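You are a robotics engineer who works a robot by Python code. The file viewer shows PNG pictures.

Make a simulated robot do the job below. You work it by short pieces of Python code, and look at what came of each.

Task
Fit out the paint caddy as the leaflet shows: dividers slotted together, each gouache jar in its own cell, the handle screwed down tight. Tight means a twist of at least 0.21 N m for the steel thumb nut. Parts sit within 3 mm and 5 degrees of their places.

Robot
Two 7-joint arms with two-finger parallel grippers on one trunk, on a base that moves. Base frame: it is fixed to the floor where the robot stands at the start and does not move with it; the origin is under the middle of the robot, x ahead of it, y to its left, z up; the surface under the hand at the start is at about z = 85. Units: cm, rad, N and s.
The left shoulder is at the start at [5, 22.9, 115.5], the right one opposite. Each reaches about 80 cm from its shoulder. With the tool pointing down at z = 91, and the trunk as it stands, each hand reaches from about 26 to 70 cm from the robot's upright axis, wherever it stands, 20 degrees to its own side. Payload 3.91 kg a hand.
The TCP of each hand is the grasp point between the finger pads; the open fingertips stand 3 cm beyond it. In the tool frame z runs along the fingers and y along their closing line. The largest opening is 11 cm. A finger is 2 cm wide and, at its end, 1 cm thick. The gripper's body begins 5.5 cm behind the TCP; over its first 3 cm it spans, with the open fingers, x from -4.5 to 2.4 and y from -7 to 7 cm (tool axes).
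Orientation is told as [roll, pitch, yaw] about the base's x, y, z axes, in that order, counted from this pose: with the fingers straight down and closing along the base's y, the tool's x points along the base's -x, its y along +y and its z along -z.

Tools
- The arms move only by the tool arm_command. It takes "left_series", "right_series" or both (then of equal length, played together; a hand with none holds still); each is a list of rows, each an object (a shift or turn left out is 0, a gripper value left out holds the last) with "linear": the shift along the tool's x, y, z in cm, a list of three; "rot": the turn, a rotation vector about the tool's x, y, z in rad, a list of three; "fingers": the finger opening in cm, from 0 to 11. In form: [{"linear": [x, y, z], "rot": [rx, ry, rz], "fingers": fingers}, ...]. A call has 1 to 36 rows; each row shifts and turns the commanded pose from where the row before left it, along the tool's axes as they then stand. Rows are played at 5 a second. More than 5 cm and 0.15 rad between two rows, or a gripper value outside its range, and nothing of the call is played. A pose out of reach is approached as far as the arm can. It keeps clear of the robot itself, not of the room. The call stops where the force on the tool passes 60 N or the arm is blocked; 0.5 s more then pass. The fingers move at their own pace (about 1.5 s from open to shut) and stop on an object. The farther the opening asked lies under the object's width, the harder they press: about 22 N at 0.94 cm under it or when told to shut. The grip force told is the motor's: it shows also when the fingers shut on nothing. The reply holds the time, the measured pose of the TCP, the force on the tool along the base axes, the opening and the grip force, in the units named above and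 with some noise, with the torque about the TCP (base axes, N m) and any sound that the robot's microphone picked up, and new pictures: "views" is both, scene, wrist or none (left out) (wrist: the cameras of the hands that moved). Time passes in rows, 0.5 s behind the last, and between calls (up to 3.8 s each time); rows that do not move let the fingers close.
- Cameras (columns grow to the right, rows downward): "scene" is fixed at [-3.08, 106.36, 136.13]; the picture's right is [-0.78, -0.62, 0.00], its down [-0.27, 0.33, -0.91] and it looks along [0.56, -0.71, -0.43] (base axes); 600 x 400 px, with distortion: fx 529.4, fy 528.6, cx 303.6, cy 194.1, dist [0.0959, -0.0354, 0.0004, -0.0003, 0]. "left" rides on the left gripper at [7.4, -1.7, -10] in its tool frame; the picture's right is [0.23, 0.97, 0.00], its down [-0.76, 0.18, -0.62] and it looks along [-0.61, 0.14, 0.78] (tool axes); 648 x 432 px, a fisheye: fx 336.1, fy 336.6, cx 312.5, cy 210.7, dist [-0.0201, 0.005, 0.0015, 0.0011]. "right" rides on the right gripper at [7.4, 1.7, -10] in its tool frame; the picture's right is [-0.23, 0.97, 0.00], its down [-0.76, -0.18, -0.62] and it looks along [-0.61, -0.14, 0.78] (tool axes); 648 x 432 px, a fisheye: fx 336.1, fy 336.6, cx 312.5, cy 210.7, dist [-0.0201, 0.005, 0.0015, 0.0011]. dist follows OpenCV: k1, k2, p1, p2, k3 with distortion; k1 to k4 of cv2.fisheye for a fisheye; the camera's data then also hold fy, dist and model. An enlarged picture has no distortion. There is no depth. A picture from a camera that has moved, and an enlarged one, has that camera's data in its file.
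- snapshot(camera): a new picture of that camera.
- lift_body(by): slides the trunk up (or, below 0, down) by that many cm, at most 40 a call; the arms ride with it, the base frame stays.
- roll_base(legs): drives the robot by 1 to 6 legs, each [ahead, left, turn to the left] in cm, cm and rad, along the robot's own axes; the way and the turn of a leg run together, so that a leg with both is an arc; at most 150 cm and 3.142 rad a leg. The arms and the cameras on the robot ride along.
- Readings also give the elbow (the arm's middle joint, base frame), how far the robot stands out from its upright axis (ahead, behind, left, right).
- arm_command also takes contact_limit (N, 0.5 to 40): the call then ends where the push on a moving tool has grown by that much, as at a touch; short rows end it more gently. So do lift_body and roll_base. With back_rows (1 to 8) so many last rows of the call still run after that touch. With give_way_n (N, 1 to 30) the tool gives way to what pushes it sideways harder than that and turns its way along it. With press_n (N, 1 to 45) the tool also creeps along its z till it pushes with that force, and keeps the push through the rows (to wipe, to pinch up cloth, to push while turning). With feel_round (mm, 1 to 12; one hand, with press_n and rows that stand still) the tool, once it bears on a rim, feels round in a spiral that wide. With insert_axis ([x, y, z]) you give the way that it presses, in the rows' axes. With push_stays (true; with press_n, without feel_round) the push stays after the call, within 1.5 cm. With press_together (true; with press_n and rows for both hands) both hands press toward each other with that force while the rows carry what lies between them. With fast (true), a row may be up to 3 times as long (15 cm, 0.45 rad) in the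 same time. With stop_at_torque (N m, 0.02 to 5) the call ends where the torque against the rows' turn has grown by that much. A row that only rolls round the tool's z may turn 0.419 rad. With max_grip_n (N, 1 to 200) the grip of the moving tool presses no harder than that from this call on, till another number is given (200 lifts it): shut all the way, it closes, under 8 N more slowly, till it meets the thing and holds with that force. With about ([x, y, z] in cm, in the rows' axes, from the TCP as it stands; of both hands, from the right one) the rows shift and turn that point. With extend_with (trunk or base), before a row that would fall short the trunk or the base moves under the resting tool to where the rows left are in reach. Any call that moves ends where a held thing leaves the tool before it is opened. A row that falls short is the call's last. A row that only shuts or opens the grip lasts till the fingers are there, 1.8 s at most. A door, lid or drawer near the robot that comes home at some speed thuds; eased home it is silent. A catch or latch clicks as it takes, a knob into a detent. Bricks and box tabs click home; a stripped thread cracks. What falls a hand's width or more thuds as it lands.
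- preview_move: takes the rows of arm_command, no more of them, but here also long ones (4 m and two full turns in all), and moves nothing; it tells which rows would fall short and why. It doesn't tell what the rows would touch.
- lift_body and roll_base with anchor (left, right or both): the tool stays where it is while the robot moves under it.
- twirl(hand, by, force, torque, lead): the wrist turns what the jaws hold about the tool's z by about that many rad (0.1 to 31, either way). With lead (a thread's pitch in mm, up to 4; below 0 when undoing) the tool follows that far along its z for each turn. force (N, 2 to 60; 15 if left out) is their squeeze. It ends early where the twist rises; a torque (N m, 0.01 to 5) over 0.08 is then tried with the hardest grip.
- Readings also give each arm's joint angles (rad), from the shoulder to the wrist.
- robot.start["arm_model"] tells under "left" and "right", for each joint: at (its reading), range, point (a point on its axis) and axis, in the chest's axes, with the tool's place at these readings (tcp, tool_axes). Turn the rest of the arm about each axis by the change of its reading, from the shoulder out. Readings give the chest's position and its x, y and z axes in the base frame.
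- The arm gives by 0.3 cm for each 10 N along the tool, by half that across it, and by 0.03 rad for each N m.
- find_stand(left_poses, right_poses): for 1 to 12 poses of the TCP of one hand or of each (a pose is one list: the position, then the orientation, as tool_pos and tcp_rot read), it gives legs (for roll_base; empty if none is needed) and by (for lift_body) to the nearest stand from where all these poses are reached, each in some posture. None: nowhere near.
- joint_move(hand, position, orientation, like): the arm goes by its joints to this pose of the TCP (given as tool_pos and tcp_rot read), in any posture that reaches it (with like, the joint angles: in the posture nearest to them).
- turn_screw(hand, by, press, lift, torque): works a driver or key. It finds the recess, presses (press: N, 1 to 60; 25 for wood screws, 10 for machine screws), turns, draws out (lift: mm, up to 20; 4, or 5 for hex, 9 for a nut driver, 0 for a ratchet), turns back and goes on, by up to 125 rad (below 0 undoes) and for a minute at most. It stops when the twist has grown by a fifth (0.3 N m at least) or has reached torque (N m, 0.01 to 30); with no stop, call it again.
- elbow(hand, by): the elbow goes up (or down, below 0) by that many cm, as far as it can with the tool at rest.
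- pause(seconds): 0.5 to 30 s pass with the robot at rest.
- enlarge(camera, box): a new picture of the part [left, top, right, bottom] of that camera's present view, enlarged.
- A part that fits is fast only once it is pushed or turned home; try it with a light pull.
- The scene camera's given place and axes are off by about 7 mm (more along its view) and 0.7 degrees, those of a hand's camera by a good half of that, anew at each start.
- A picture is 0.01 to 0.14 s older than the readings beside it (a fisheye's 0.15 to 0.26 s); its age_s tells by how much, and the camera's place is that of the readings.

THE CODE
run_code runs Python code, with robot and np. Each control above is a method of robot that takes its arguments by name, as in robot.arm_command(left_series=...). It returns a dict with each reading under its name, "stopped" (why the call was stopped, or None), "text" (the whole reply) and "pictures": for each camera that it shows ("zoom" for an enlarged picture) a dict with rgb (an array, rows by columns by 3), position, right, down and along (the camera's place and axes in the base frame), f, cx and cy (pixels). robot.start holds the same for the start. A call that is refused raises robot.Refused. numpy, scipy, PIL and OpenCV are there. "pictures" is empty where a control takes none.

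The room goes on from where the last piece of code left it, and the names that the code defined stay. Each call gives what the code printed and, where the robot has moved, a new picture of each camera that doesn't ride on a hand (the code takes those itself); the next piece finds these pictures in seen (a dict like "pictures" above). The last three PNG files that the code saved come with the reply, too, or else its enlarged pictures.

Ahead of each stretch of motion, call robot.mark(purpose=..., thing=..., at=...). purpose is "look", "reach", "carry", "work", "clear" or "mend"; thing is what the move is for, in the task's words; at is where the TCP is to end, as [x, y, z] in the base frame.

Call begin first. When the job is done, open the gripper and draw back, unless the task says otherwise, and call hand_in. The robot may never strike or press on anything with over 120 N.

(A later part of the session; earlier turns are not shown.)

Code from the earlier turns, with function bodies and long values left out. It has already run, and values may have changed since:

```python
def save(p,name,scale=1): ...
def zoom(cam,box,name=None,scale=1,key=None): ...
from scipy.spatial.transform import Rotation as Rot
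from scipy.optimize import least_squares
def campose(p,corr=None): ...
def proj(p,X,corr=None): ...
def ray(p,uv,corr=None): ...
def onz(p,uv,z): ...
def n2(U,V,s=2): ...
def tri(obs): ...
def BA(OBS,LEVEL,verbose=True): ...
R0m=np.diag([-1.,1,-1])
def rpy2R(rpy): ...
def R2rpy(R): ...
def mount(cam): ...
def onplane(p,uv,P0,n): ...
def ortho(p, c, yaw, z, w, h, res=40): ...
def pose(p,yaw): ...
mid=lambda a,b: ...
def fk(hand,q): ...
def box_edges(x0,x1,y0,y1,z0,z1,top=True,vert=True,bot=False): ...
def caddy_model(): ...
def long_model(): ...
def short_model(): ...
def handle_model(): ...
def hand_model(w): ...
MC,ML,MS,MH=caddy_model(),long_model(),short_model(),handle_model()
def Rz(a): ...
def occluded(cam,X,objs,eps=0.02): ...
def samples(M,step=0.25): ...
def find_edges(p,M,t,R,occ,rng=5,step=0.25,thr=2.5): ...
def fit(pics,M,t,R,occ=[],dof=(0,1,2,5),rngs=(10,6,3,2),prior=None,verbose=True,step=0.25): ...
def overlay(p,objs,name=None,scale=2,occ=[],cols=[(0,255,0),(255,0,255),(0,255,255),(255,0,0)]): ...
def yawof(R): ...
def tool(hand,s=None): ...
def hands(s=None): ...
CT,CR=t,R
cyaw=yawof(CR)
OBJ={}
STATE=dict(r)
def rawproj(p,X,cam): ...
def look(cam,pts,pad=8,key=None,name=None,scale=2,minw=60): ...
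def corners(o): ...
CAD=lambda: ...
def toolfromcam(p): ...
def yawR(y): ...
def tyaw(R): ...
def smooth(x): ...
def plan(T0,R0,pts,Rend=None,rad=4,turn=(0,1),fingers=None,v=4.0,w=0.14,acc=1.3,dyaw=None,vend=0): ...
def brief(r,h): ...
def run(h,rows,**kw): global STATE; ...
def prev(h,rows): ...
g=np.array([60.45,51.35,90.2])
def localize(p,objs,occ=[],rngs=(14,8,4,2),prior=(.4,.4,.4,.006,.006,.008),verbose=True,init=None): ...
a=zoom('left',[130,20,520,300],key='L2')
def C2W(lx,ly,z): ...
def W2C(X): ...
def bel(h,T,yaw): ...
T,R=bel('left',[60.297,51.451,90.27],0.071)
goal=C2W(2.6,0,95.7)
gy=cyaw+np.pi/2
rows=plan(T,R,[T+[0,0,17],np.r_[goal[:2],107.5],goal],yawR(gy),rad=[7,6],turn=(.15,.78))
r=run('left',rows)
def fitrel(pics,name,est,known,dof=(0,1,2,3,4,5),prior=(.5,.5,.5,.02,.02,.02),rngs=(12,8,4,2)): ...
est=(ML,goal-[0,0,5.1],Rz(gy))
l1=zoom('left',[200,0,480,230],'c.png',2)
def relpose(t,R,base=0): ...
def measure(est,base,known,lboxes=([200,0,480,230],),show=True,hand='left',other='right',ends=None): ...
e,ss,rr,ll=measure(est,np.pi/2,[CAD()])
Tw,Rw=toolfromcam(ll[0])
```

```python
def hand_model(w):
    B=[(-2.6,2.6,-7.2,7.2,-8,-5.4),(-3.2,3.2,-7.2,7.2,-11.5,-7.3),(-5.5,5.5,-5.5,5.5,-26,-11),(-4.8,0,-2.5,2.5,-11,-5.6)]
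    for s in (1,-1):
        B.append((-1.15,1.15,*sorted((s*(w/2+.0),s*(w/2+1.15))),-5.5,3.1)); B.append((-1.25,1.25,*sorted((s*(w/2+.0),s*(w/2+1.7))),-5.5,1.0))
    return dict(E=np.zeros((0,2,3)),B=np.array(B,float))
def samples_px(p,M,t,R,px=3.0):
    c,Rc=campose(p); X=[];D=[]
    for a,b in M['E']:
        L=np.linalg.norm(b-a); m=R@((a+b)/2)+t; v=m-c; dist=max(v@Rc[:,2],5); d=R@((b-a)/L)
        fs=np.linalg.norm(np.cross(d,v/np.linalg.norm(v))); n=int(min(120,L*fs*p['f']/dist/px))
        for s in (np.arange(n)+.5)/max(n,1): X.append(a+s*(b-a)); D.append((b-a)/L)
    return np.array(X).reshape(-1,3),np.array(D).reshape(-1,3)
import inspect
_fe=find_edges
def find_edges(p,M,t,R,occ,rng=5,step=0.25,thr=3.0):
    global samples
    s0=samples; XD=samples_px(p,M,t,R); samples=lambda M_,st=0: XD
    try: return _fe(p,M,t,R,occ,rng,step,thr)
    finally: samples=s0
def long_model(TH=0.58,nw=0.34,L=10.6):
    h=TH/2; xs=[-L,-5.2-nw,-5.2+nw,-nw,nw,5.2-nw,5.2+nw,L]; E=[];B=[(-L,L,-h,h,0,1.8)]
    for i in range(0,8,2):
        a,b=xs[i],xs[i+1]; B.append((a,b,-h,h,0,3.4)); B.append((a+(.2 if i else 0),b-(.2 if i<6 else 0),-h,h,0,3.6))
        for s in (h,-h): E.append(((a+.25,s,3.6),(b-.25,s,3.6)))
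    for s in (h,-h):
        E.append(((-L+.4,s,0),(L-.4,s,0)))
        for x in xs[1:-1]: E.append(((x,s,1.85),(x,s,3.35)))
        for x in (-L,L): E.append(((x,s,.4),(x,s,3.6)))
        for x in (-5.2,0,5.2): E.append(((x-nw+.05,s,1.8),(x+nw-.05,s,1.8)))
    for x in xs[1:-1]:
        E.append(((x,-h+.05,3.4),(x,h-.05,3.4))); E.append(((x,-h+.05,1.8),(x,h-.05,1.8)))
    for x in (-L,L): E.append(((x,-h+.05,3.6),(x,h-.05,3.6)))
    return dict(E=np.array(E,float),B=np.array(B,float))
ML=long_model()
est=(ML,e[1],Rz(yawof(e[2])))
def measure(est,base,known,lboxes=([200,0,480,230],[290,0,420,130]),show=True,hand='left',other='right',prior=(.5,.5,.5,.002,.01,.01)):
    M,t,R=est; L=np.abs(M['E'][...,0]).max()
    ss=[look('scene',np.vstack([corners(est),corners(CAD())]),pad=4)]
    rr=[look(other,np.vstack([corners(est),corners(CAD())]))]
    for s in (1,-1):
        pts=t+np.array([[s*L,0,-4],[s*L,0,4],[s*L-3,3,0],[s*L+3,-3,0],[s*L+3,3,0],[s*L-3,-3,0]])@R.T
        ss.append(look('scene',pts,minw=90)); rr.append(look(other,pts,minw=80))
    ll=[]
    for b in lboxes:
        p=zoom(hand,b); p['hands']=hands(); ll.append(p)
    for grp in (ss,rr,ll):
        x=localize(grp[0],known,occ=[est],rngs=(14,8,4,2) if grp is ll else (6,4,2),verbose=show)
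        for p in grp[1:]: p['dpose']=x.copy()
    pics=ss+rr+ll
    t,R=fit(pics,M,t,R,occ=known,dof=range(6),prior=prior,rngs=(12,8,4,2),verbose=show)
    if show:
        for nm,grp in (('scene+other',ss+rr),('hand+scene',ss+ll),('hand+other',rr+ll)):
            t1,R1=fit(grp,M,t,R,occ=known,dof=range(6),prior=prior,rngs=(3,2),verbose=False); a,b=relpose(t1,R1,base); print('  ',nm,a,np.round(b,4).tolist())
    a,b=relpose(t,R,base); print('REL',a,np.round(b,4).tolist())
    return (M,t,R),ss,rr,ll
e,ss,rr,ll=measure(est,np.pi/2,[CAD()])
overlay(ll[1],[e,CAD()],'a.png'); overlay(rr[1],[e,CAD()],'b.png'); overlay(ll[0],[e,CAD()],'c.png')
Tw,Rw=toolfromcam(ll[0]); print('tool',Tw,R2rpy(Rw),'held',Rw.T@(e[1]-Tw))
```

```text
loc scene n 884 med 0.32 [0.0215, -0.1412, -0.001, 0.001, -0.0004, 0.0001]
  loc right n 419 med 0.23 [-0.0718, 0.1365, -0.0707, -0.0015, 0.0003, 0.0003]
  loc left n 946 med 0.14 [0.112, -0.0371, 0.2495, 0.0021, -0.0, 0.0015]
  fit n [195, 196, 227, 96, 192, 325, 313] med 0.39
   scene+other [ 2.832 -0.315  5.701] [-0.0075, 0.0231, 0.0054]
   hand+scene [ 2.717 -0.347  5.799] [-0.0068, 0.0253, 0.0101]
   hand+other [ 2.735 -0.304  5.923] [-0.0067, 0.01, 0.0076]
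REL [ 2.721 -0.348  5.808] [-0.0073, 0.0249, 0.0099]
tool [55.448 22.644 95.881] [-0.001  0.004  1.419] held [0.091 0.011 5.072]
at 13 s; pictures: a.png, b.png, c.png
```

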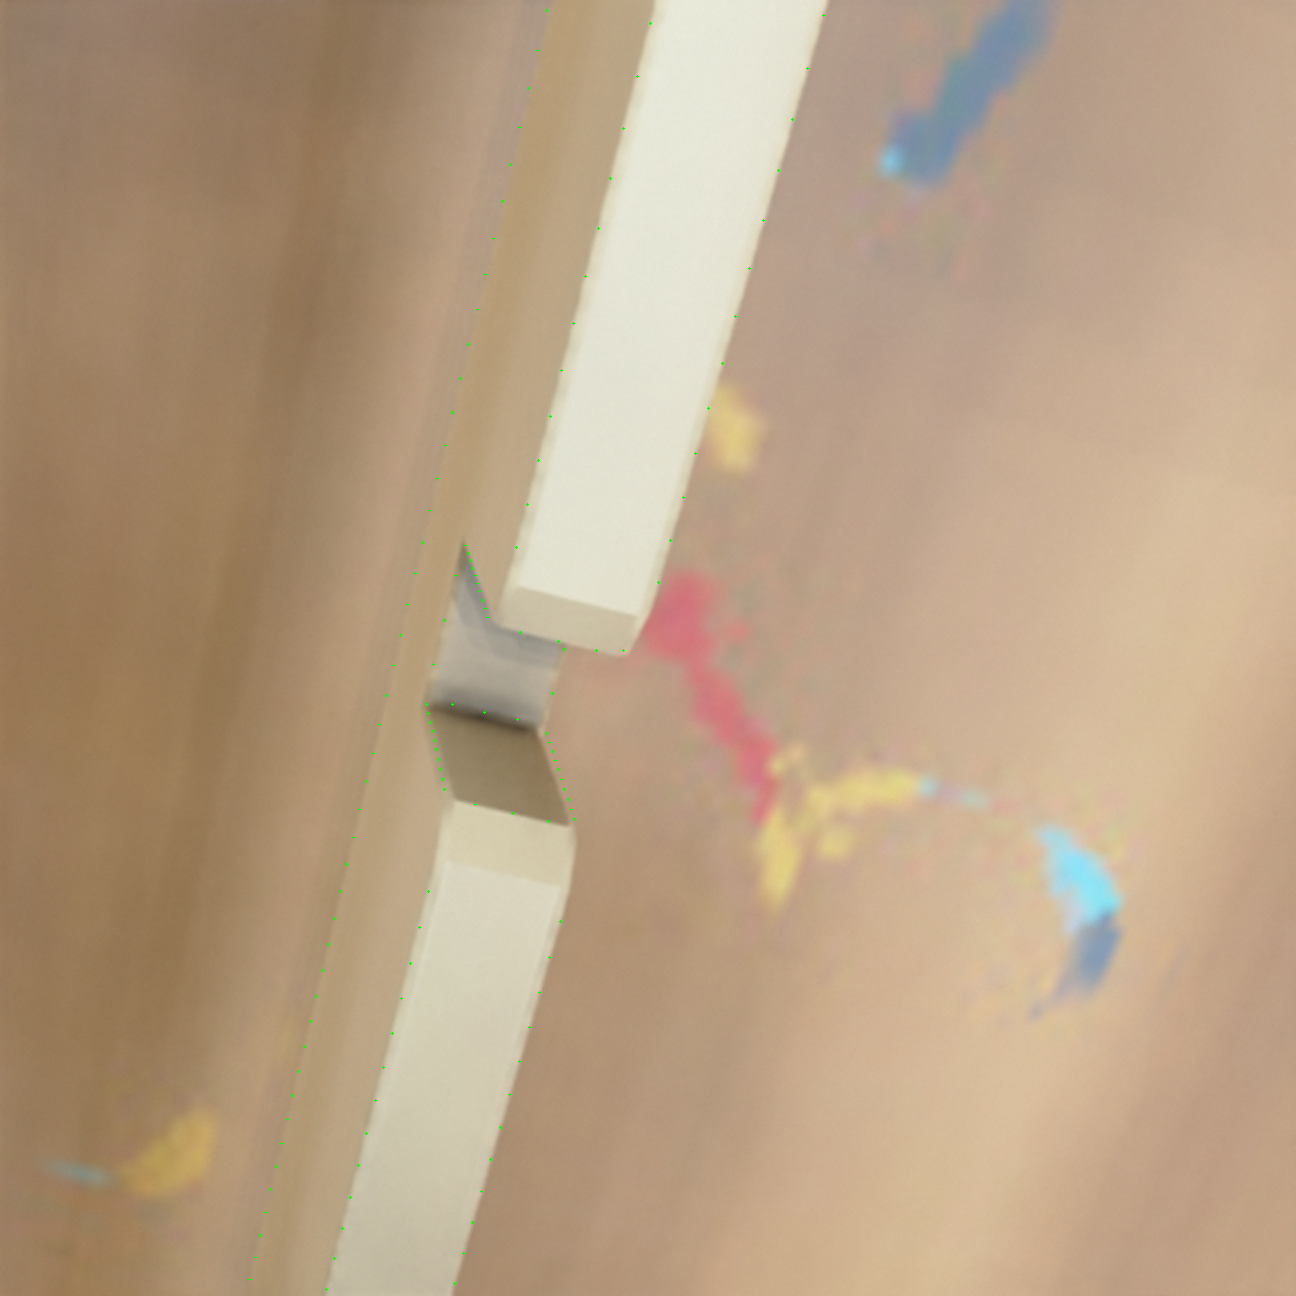

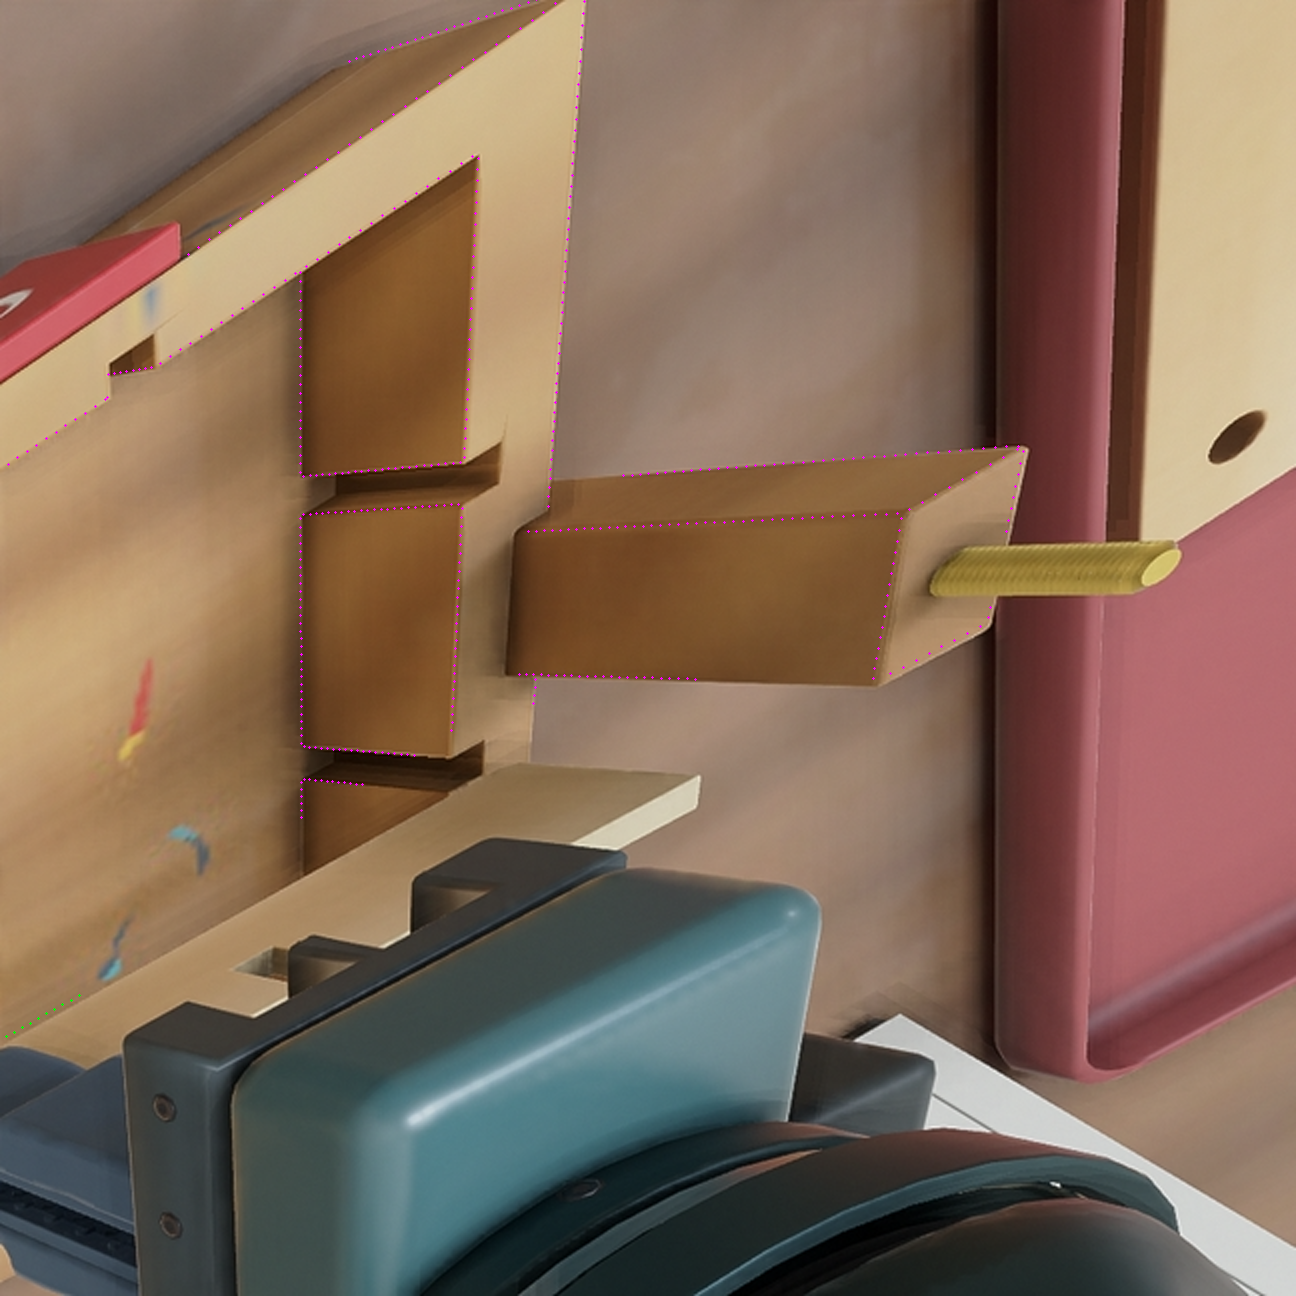

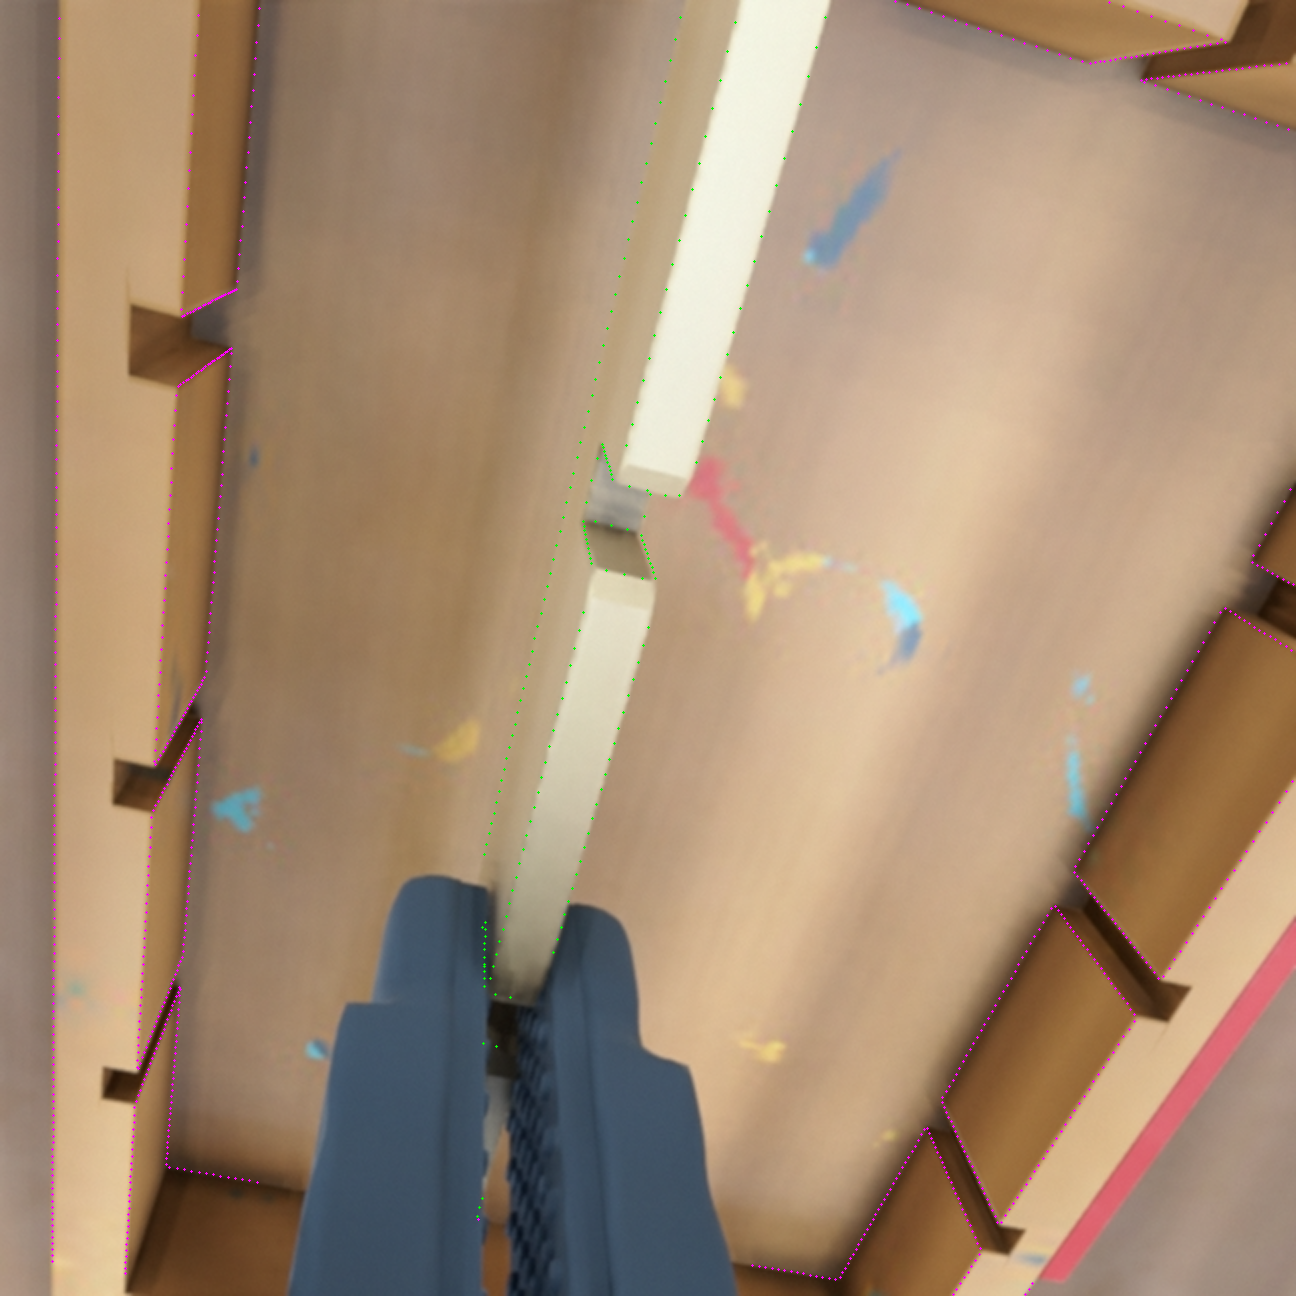

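```python
def hand_model(w):
    B=[(-2.6,2.6,-7.2,7.2,-8,-5.4),(-3.0,3.0,-7.0,7.0,-11,-7.3),(-3.6,3.6,-3.6,3.6,-24,-11),(-4.6,0,-2.,2.,-10,-5.6)]
    for s in (1,-1):
        B.append((-1.15,1.15,*sorted((s*(w/2+.0),s*(w/2+1.15))),-5.5,3.1)); B.append((-1.25,1.25,*sorted((s*(w/2+.0),s*(w/2+1.7))),-5.5,1.0))
    return dict(E=np.zeros((0,2,3)),B=np.array(B,float))
for p in ss+rr+ll: p['hands']=hands()
t,R=Tw+Rw@[0,0,5.1],Rw@R0m
t,R=fit(ll,ML,t,R,occ=[CAD()],dof=(0,1,5),prior=(.5,.5,.5,.002,.01,.004),rngs=(14,8,4,2)); print(relpose(t,R,np.pi/2))
overlay(ss[2],[(ML,t,R),CAD()],'a.png'); overlay(rr[1],[(ML,t,R),CAD()],'b.png')
for nm,grp in (('all',ss+rr+ll),('scene+other',ss+rr),('hand+scene',ss+ll),('hand+other',rr+ll)):
    t1,R1=fit(grp,ML,t,R,occ=[CAD()],dof=range(6),prior=(.5,.5,.5,.002,.01,.01),rngs=(3,2,2)); a,b=relpose(t1,R1,np.pi/2); print('  ',nm,a,np.round(b,4).tolist())
```

```text
fit n [323, 303] med 0.43
(array([ 2.693, -0.247,  5.78 ]), array([-0.001,  0.004,  0.006]))
  fit n [256, 262, 301, 94, 5, 319, 313] med 0.33
   all [ 2.743 -0.223  5.682] [-0.0194, 0.0044, 0.0061]
  fit n [254, 261, 299, 96, 8, 11] med 0.13
   scene+other [ 2.817 -0.228  5.637] [-0.021, 0.0045, 0.006]
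  fit n [256, 262, 301, 318, 319] med 0.29
   hand+scene [ 2.738 -0.221  5.683] [-0.0181, 0.0041, 0.0062]
  fit n [91, 7, 62, 325, 319] med 0.23
   hand+other [ 2.742 -0.256  6.003] [-0.0051, -0.0036, 0.0056]
at 13 s; pictures: a.png, b.png
```

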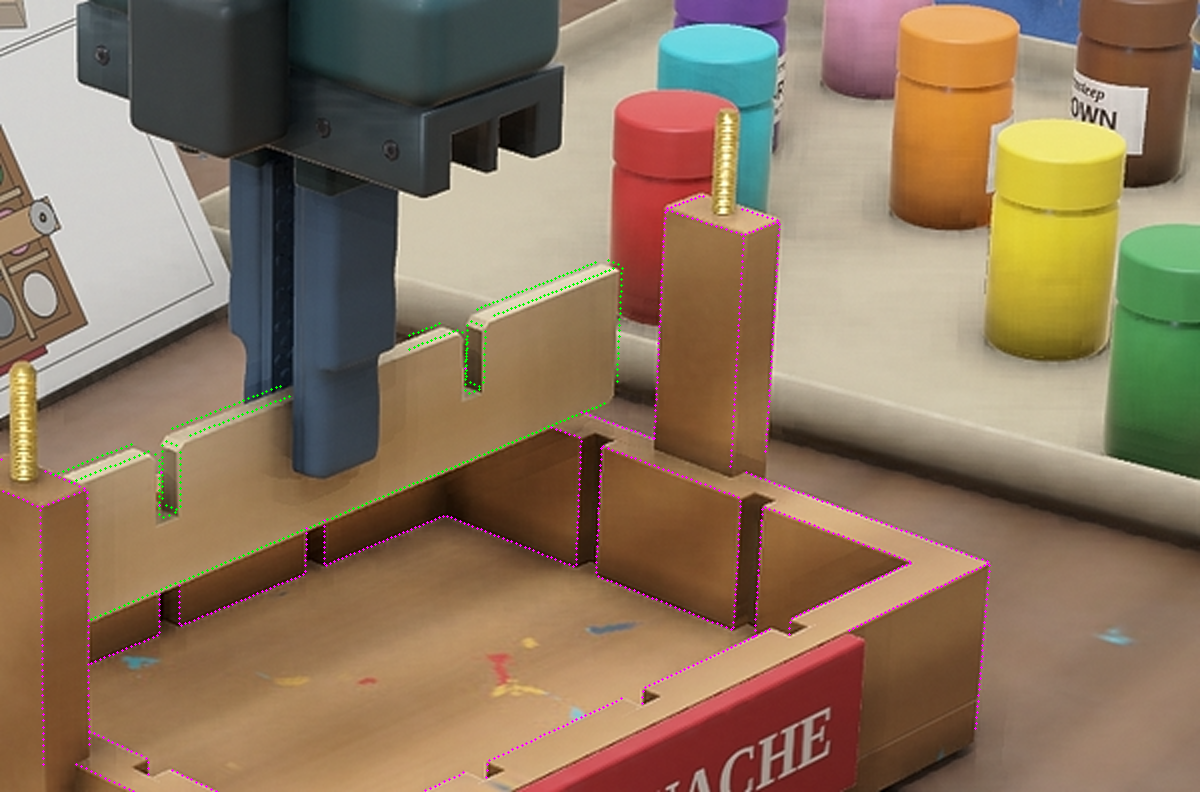

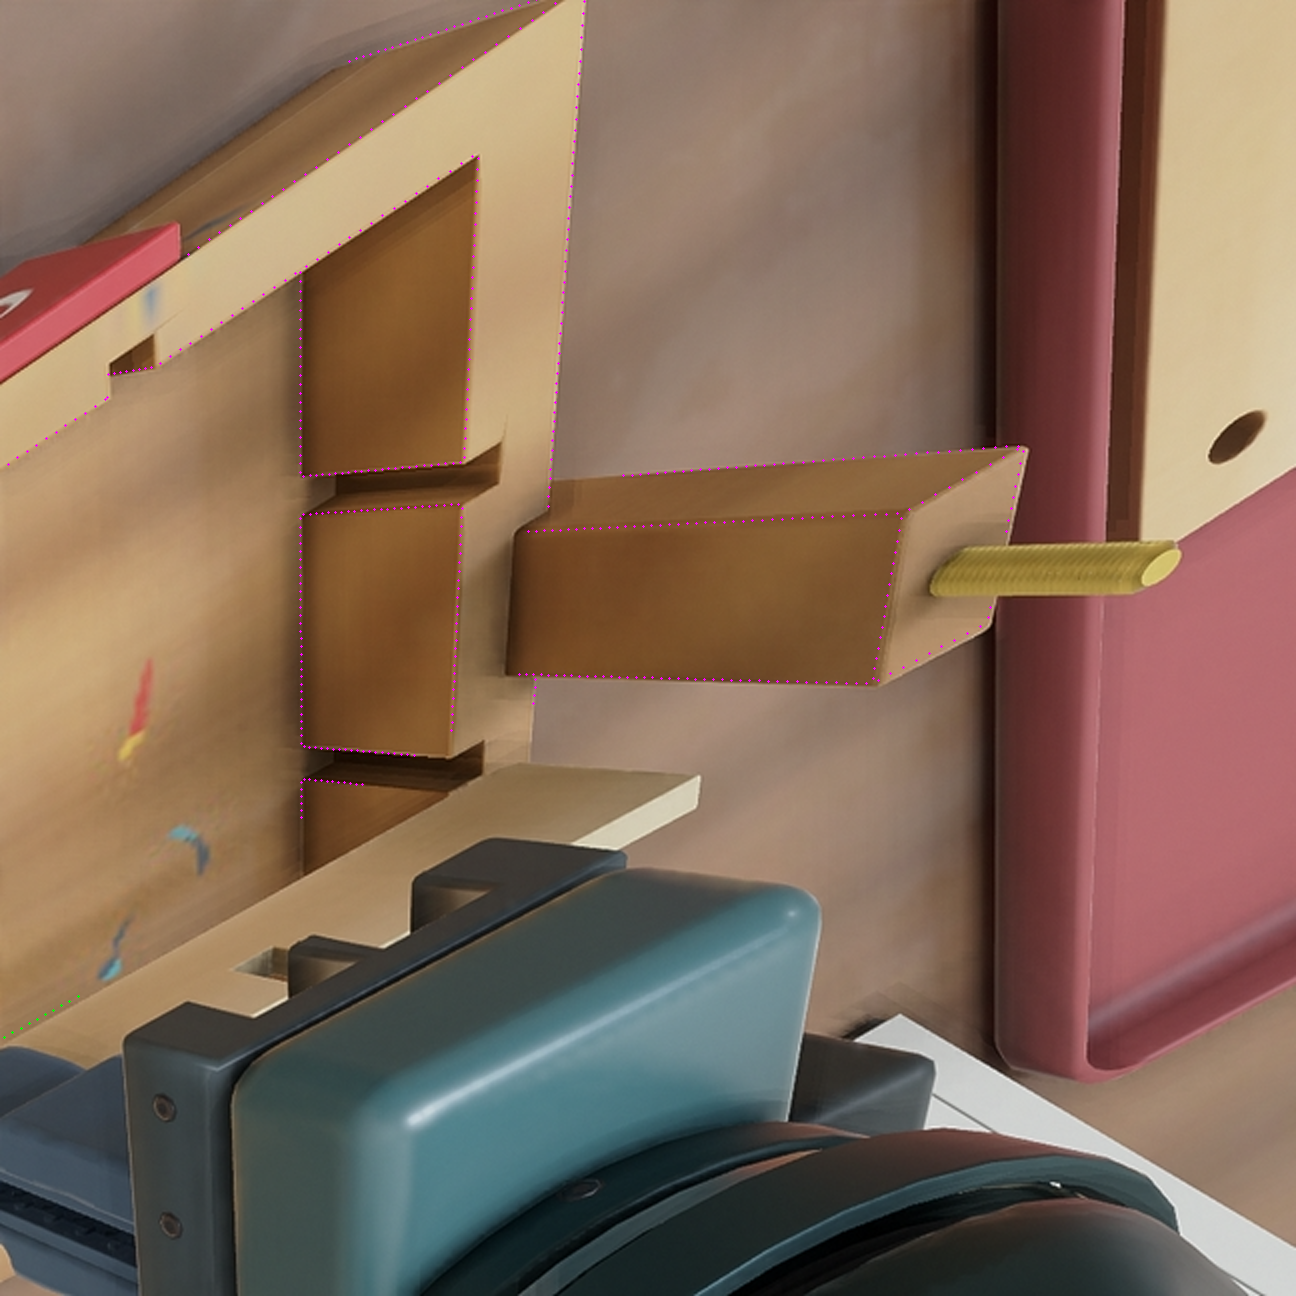

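```python
def step(h,d,dyaw=0,n=3,rv=None,fingers=None):
    """rows for a world shift d (and turn) from the present pose"""
    T,R=tool(h); rows=[]; W=np.diff(smooth(np.arange(n+1)/n)*.5+.5*np.arange(n+1)/n)
    rv=np.array([0,0,dyaw]) if rv is None else np.array(rv)
    for w in W:
        rows.append({'linear':(R.T@(np.array(d)*w)).tolist(),'rot':(R.T@(rv*w)).tolist()}); R=Rot.from_rotvec(rv*w).as_matrix()@R
    if fingers is not None: rows[0]['fingers']=fingers
    return rows
def measure(M,held,base,known,lboxes=([200,0,480,230],[250,0,420,170]),hand='left',other='right',useother=True,heldR=R0m):
    T,R=tool(hand); est=(M,T+R@held,R@heldR)
    ll=[]
    for b in lboxes:
        p=zoom(hand,b); p['hands']=hands(); ll.append(p)
    x=localize(ll[0],known,occ=[est],rngs=(14,8,4,2))
    for p in ll[1:]: p['dpose']=x.copy()
    Tw,Rw=toolfromcam(ll[0]); t,R=Tw+Rw@held,Rw@heldR
    t,R=fit(ll,M,t,R,occ=known,dof=(0,1,5),prior=(.5,.5,.5,.002,.01,.004),rngs=(14,8,4,2)); a,b=relpose(t,R,base); print('  hand only',a,np.round(b,4).tolist())
    est=(M,t,R)
    ss=[look('scene',np.vstack([corners(est),corners(CAD())]),pad=4),look('scene',corners(est),minw=100,pad=3)]
    x=localize(ss[0],known,occ=[est],rngs=(5,3,2)); ss[1]['dpose']=x.copy()
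    t,R=fit(ss+ll,M,t,R,occ=known,dof=(0,1,2,4,5),prior=(.5,.5,.5,.002,.01,.01),rngs=(4,3,2,2)); a,b=relpose(t,R,base); print('REL',a,np.round(b,4).tolist())
    print('tool',Tw,R2rpy(Rw),'held',Rw.T@(t-Tw))
    return (M,t,R),ss,ll,(Tw,Rw)
r=run('left',step('left',CR@[-0.11,0.23,-0.6],-0.006))
e,ss,ll,TW=measure(ML,[0,0,5.17],np.pi/2,[CAD()])
look('right',[C2W(2.6,10.4,90)],minw=60,name='a.png',scale=1.5); look('scene',[C2W(2.6,-10.4,90)],minw=60,name='b.png',scale=1.5);
```

```text
t 13.9 left pos [55.4, 23.04, 95.09] rot [0.0, 0.004, 1.405] F [-0.6, 0.5, -1.2] M [-0.02, -0.02, 0.0] w 0.53 g 21.7 stop None
   > left joints allow a turn about the tool's z of: [5.585, -0.524]
  loc left n 859 med 0.15 [0.0333, -0.0467, -0.027, 0.0013, -0.0045, 0.0002]
  fit n [323, 372] med 0.52
  hand only [ 2.504 -0.012  5.012] [-0.002, 0.0034, -0.0032]
  loc scene n 870 med 0.31 [0.0534, -0.1434, 0.0017, 0.001, -0.0002, -0.0]
  fit n [251, 265, 334, 373] med 0.29
REL [ 2.531 -0.039  5.169] [-0.002, 0.0034, -0.0037]
tool [55.305 22.89  95.183] [-0.002  0.003  1.409] held [0.004 0.024 5.013]
at 14 s; pictures: scene, a.png, b.png
```

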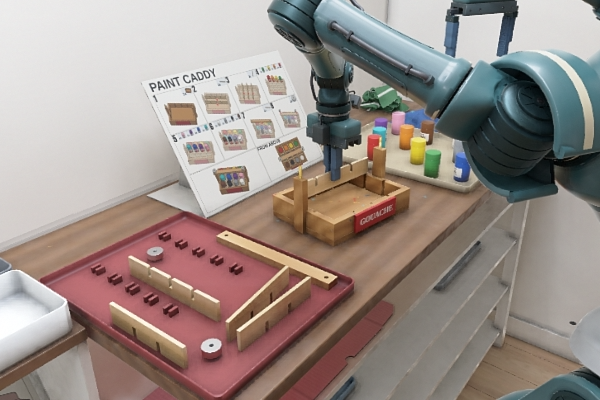

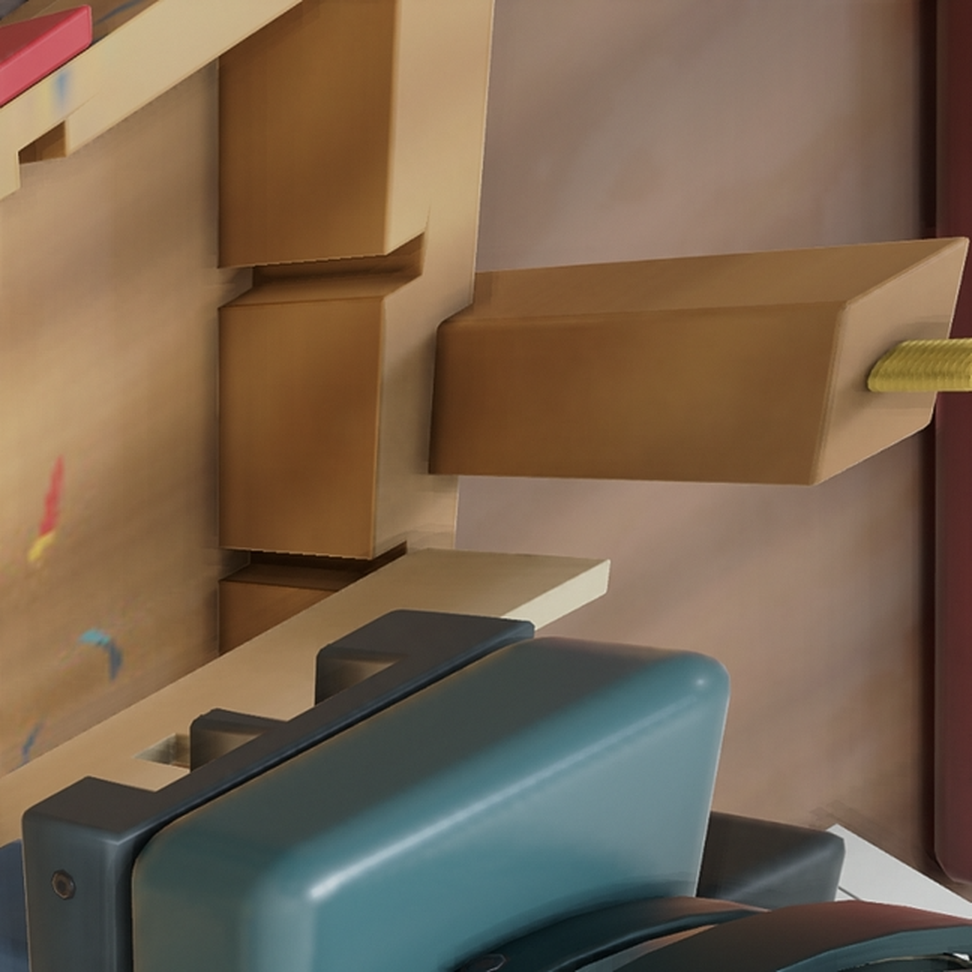

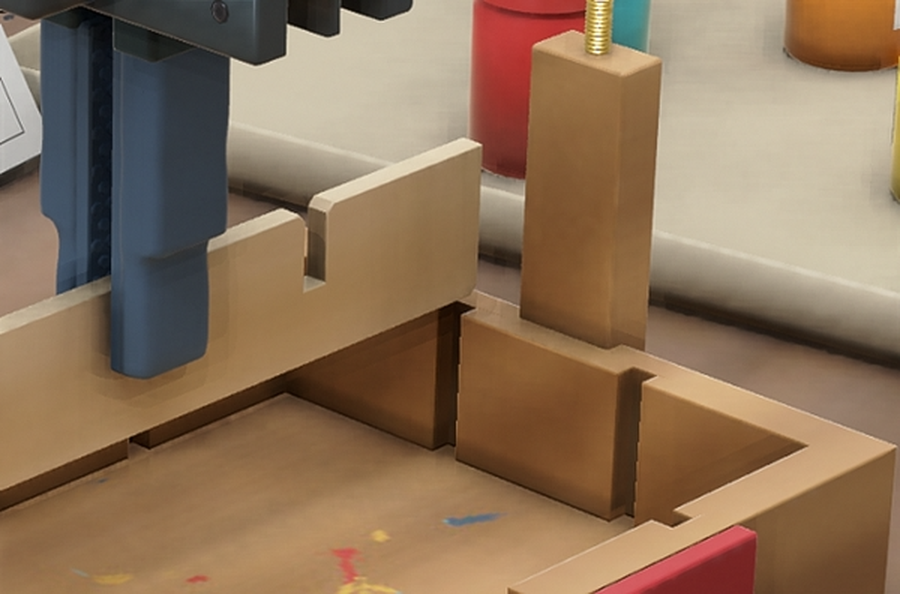

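```python
def down(h,dists,first=None):
    T,R=tool(h); rows=list(first or [])
    return rows+[{'linear':(R.T@np.array([0,0,-d])).tolist()} for d in dists]
robot.mark(purpose='carry',thing='long divider',at=C2W(2.6,0,91.3).tolist())
rows=down('left',[.1]*6+[.15,.2],step('left',CR@[0.06,0.03,-0.1],0.003,n=2))
r=run('left',rows,contact_limit=3)
e,ss,ll,TW=measure(ML,[0,0,5.08],np.pi/2,[CAD()])
look('right',[C2W(2.6,10.4,90)],minw=60,name='a.png',scale=1.5); look('scene',[C2W(2.6,-10.4,90)],minw=60,name='b.png',scale=1.5);
```

```text
t 16.1 left pos [55.49, 23.12, 94.43] rot [0.002, -0.002, 1.406] F [-0.8, 0.4, -0.2] M [-0.01, 0.0, 0.01] w 0.53 g 21.8 stop stopped in row 8 (left hand): the force on the tool changed by as much as was asked; the commanded pose now lies on the row's line, as far along as the tool got
   > left joints allow a turn about the tool's z of: [5.585, -0.524]
   > stopped in row 8 (left hand): the force on the tool changed by as much as was asked; the commanded pose now lies on the row's line, as far along as the tool got
  loc left n 789 med 0.16 [0.2834, 0.053, -0.2233, 0.004, -0.0016, 0.0005]
  fit n [322, 369] med 0.16
  hand only [2.643 0.13  4.459] [-0.0007, -0.0036, 0.0004]
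  loc scene n 836 med 0.33 [0.0789, -0.1544, 0.0265, 0.0011, 0.0001, -0.0001]
  fit n [263, 281, 328, 382] med 0.23
REL [2.664 0.191 4.582] [-0.0007, -0.023, -0.0029]
tool [55.455 23.03  94.541] [-0.001 -0.004  1.41 ] held [-0.029  0.012  4.957]
at 16 s; pictures: scene, a.png, b.png
```

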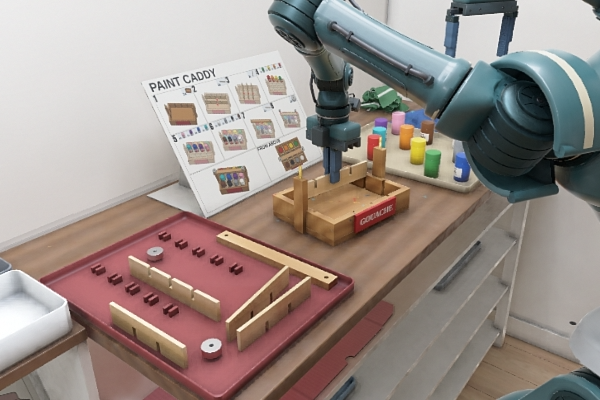

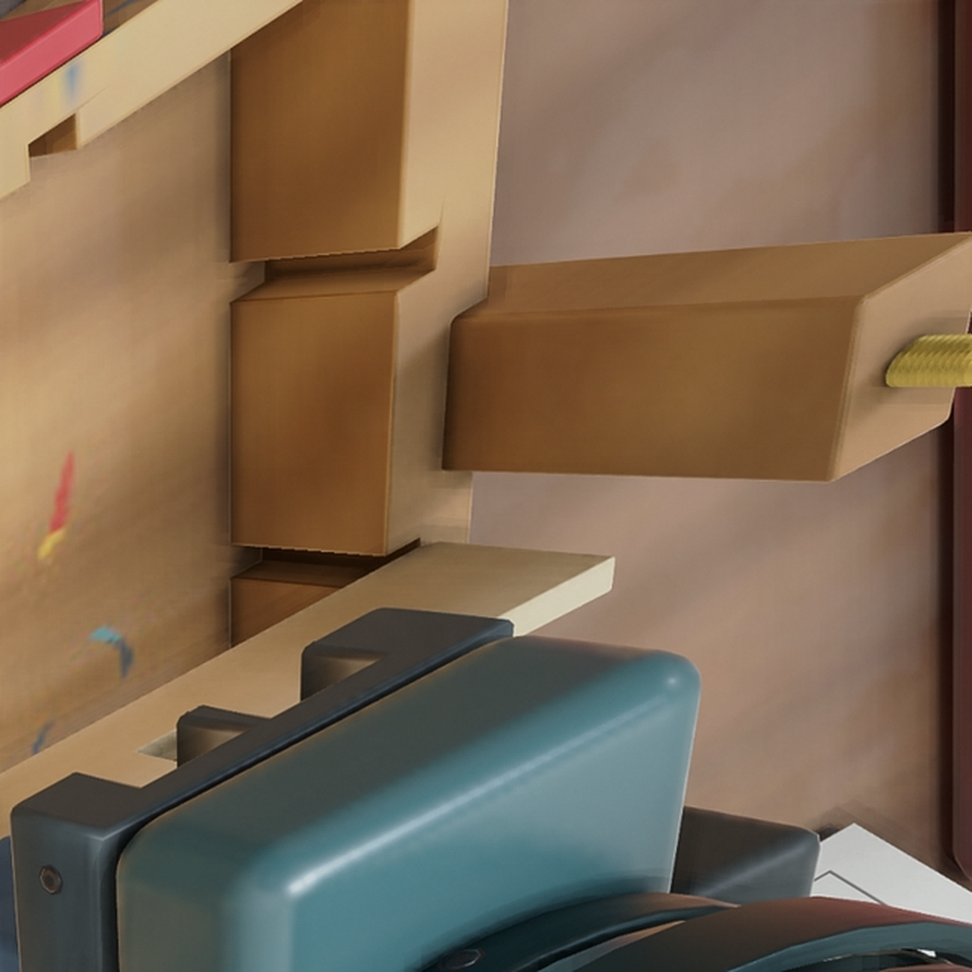

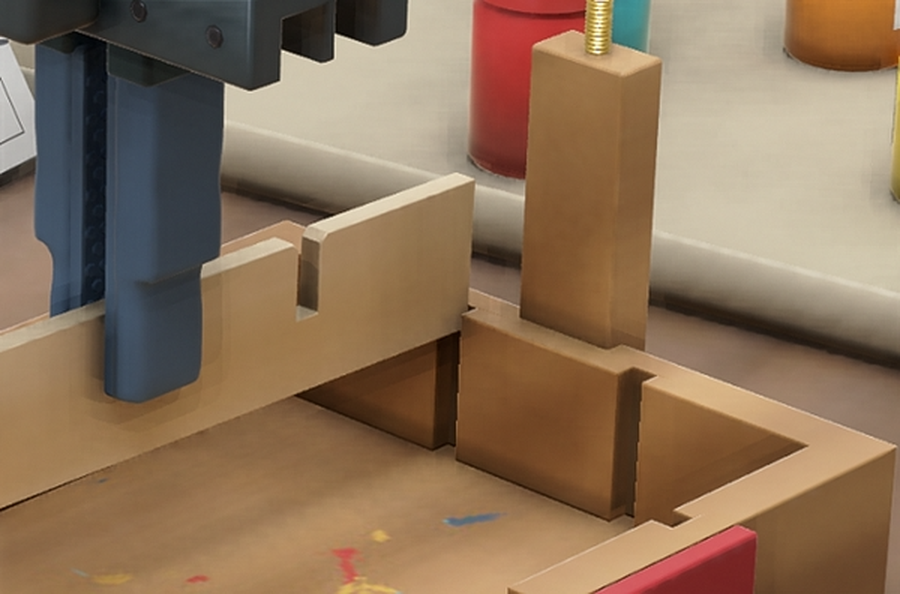

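```python
def objstep(h,Tw,now,goal,n=2):
    """rows that take the held thing from pose now to pose goal"""
    dR=goal[1]@now[1].T; d=goal[0]+dR@(Tw-now[0])-Tw
    return step(h,d,n=n,rv=Rot.from_matrix(dR).as_rotvec())
Gr=CR@Rz(np.pi/2)
rows=step('left',CR@[-0.04,-0.17,0.03],0,n=2)
t1=e[1]+CR@[-0.04,-0.17,0.03]
rows+=objstep('left',TW[0]+CR@[-0.04,-0.17,0.03],(t1,e[2]),(C2W(2.61,0.02,89.5),Gr@Rot.from_rotvec([0,-0.003,0]).as_matrix()),n=3)
rows=down('left',[.1,.15,.2],rows)
r=run('left',rows,contact_limit=3)
heldR=R0m@Rot.from_rotvec([0,-0.019,0]).as_matrix()
e,ss,ll,TW=measure(ML,[0,0,4.96],np.pi/2,[CAD()],heldR=heldR)
look('right',[C2W(2.6,10.4,90)],minw=60,name='a.png',scale=1.5); look('scene',[C2W(2.6,-10.4,90)],minw=60,name='b.png',scale=1.5);
```

```text
t 18.1 left pos [55.48, 22.86, 94.58] rot [0.0, 0.021, 1.416] F [0.0, 0.1, -0.3] M [0.01, 0.02, -0.03] w 0.53 g 22.0 stop stopped in row 8 (left hand): the force on the tool changed by as much as was asked; the commanded pose now lies on the row's line, as far along as the tool got
   > left joints allow a turn about the tool's z of: [5.585, -0.524]
   > stopped in row 8 (left hand): the force on the tool changed by as much as was asked; the commanded pose now lies on the row's line, as far along as the tool got
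  loc left n 837 med 0.15 [0.2415, 0.1022, -0.1794, 0.0022, -0.0023, 0.0005]
  fit n [331, 373] med 0.21
  hand only [ 2.603 -0.105  4.571] [-0.003, -0.0004, 0.0053]
  loc scene n 850 med 0.33 [0.1287, -0.168, 0.0276, 0.0011, 0.0005, -0.0003]
  fit n [253, 265, 331, 386] med 0.23
REL [ 2.602 -0.017  4.566] [-0.0029, -0.0207, 0.0021]
tool [55.362 22.891 94.531] [-0.003  0.019  1.419] held [-0.083  0.014  4.963]
at 18 s; pictures: scene, a.png, b.png
```

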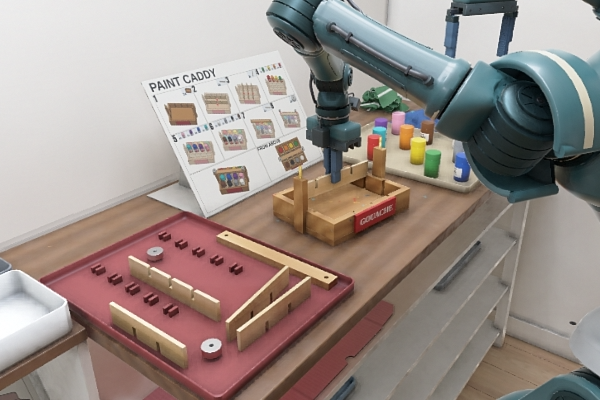

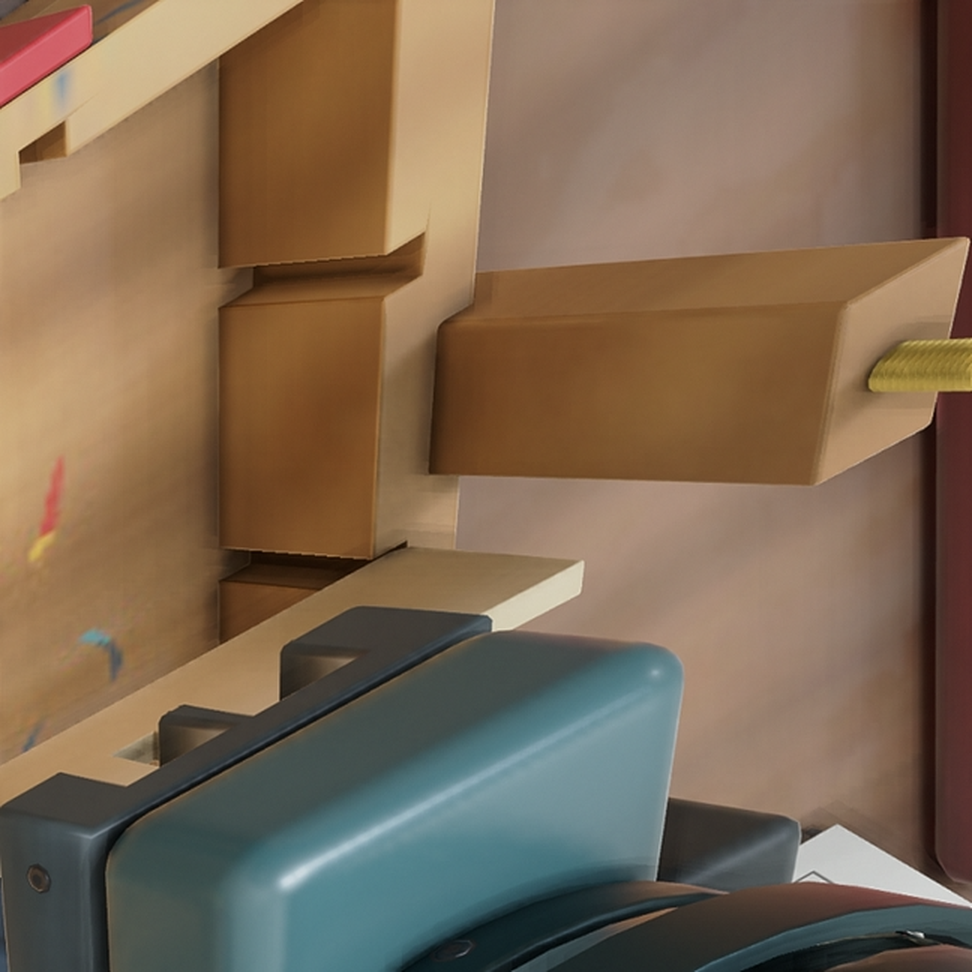

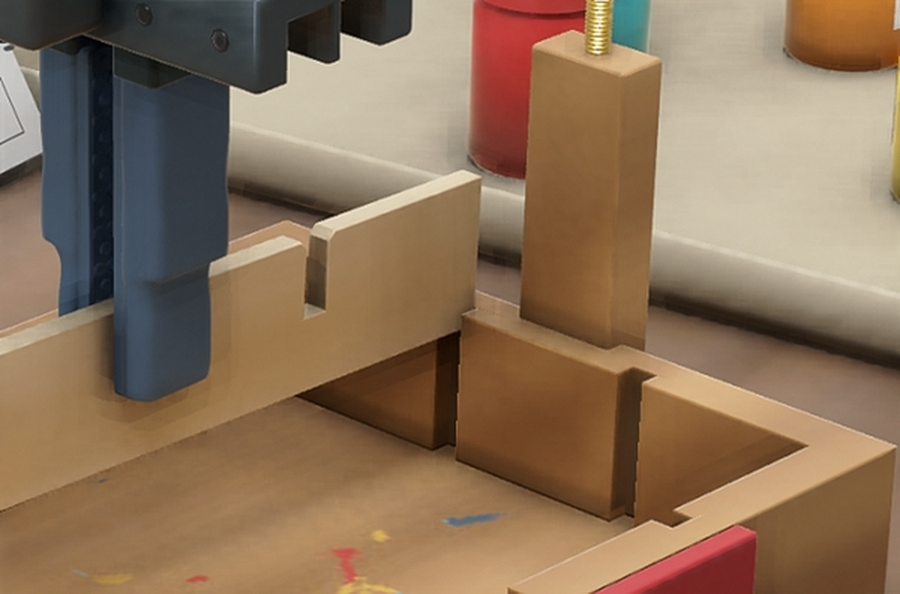

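```python
p=look('right',[C2W(1.5,10.4,90)],minw=70); p['hands']=[]
localize(p,[CAD()],occ=[e],rngs=(8,4,2))
def crop(p,X,half=60,scale=8,objs=None,name=None):
    q=proj(p,X)[0]; x0,y0=int(q[0]-half),int(q[1]-half); c=dict(p); c.pop('g',None)
    x0=max(x0,0);y0=max(y0,0)
    c['rgb']=np.ascontiguousarray(p['rgb'][y0:y0+2*half,x0:x0+2*half]); c['cx']=p['cx']-x0; c['cy']=p['cy']-y0
    if objs: overlay(c,objs,name,scale)
    elif name: save(c,name,scale)
    return c
c=crop(p,C2W(2.6,10.6,90.5),half=110,scale=5,name='a.png')
c=crop(p,C2W(2.6,10.6,90.5),half=110,scale=5,objs=[e,CAD()],name='b.png')
c2=crop(ss[1],C2W(2.6,-10.6,90.5),half=80,scale=6,objs=[e,CAD()],name='c.png')
```

```text
loc right n 590 med 0.41 [-0.1902, 0.4416, -0.246, -0.003, -0.0001, -0.0055]
at 18 s; pictures: a.png, b.png, c.png
```

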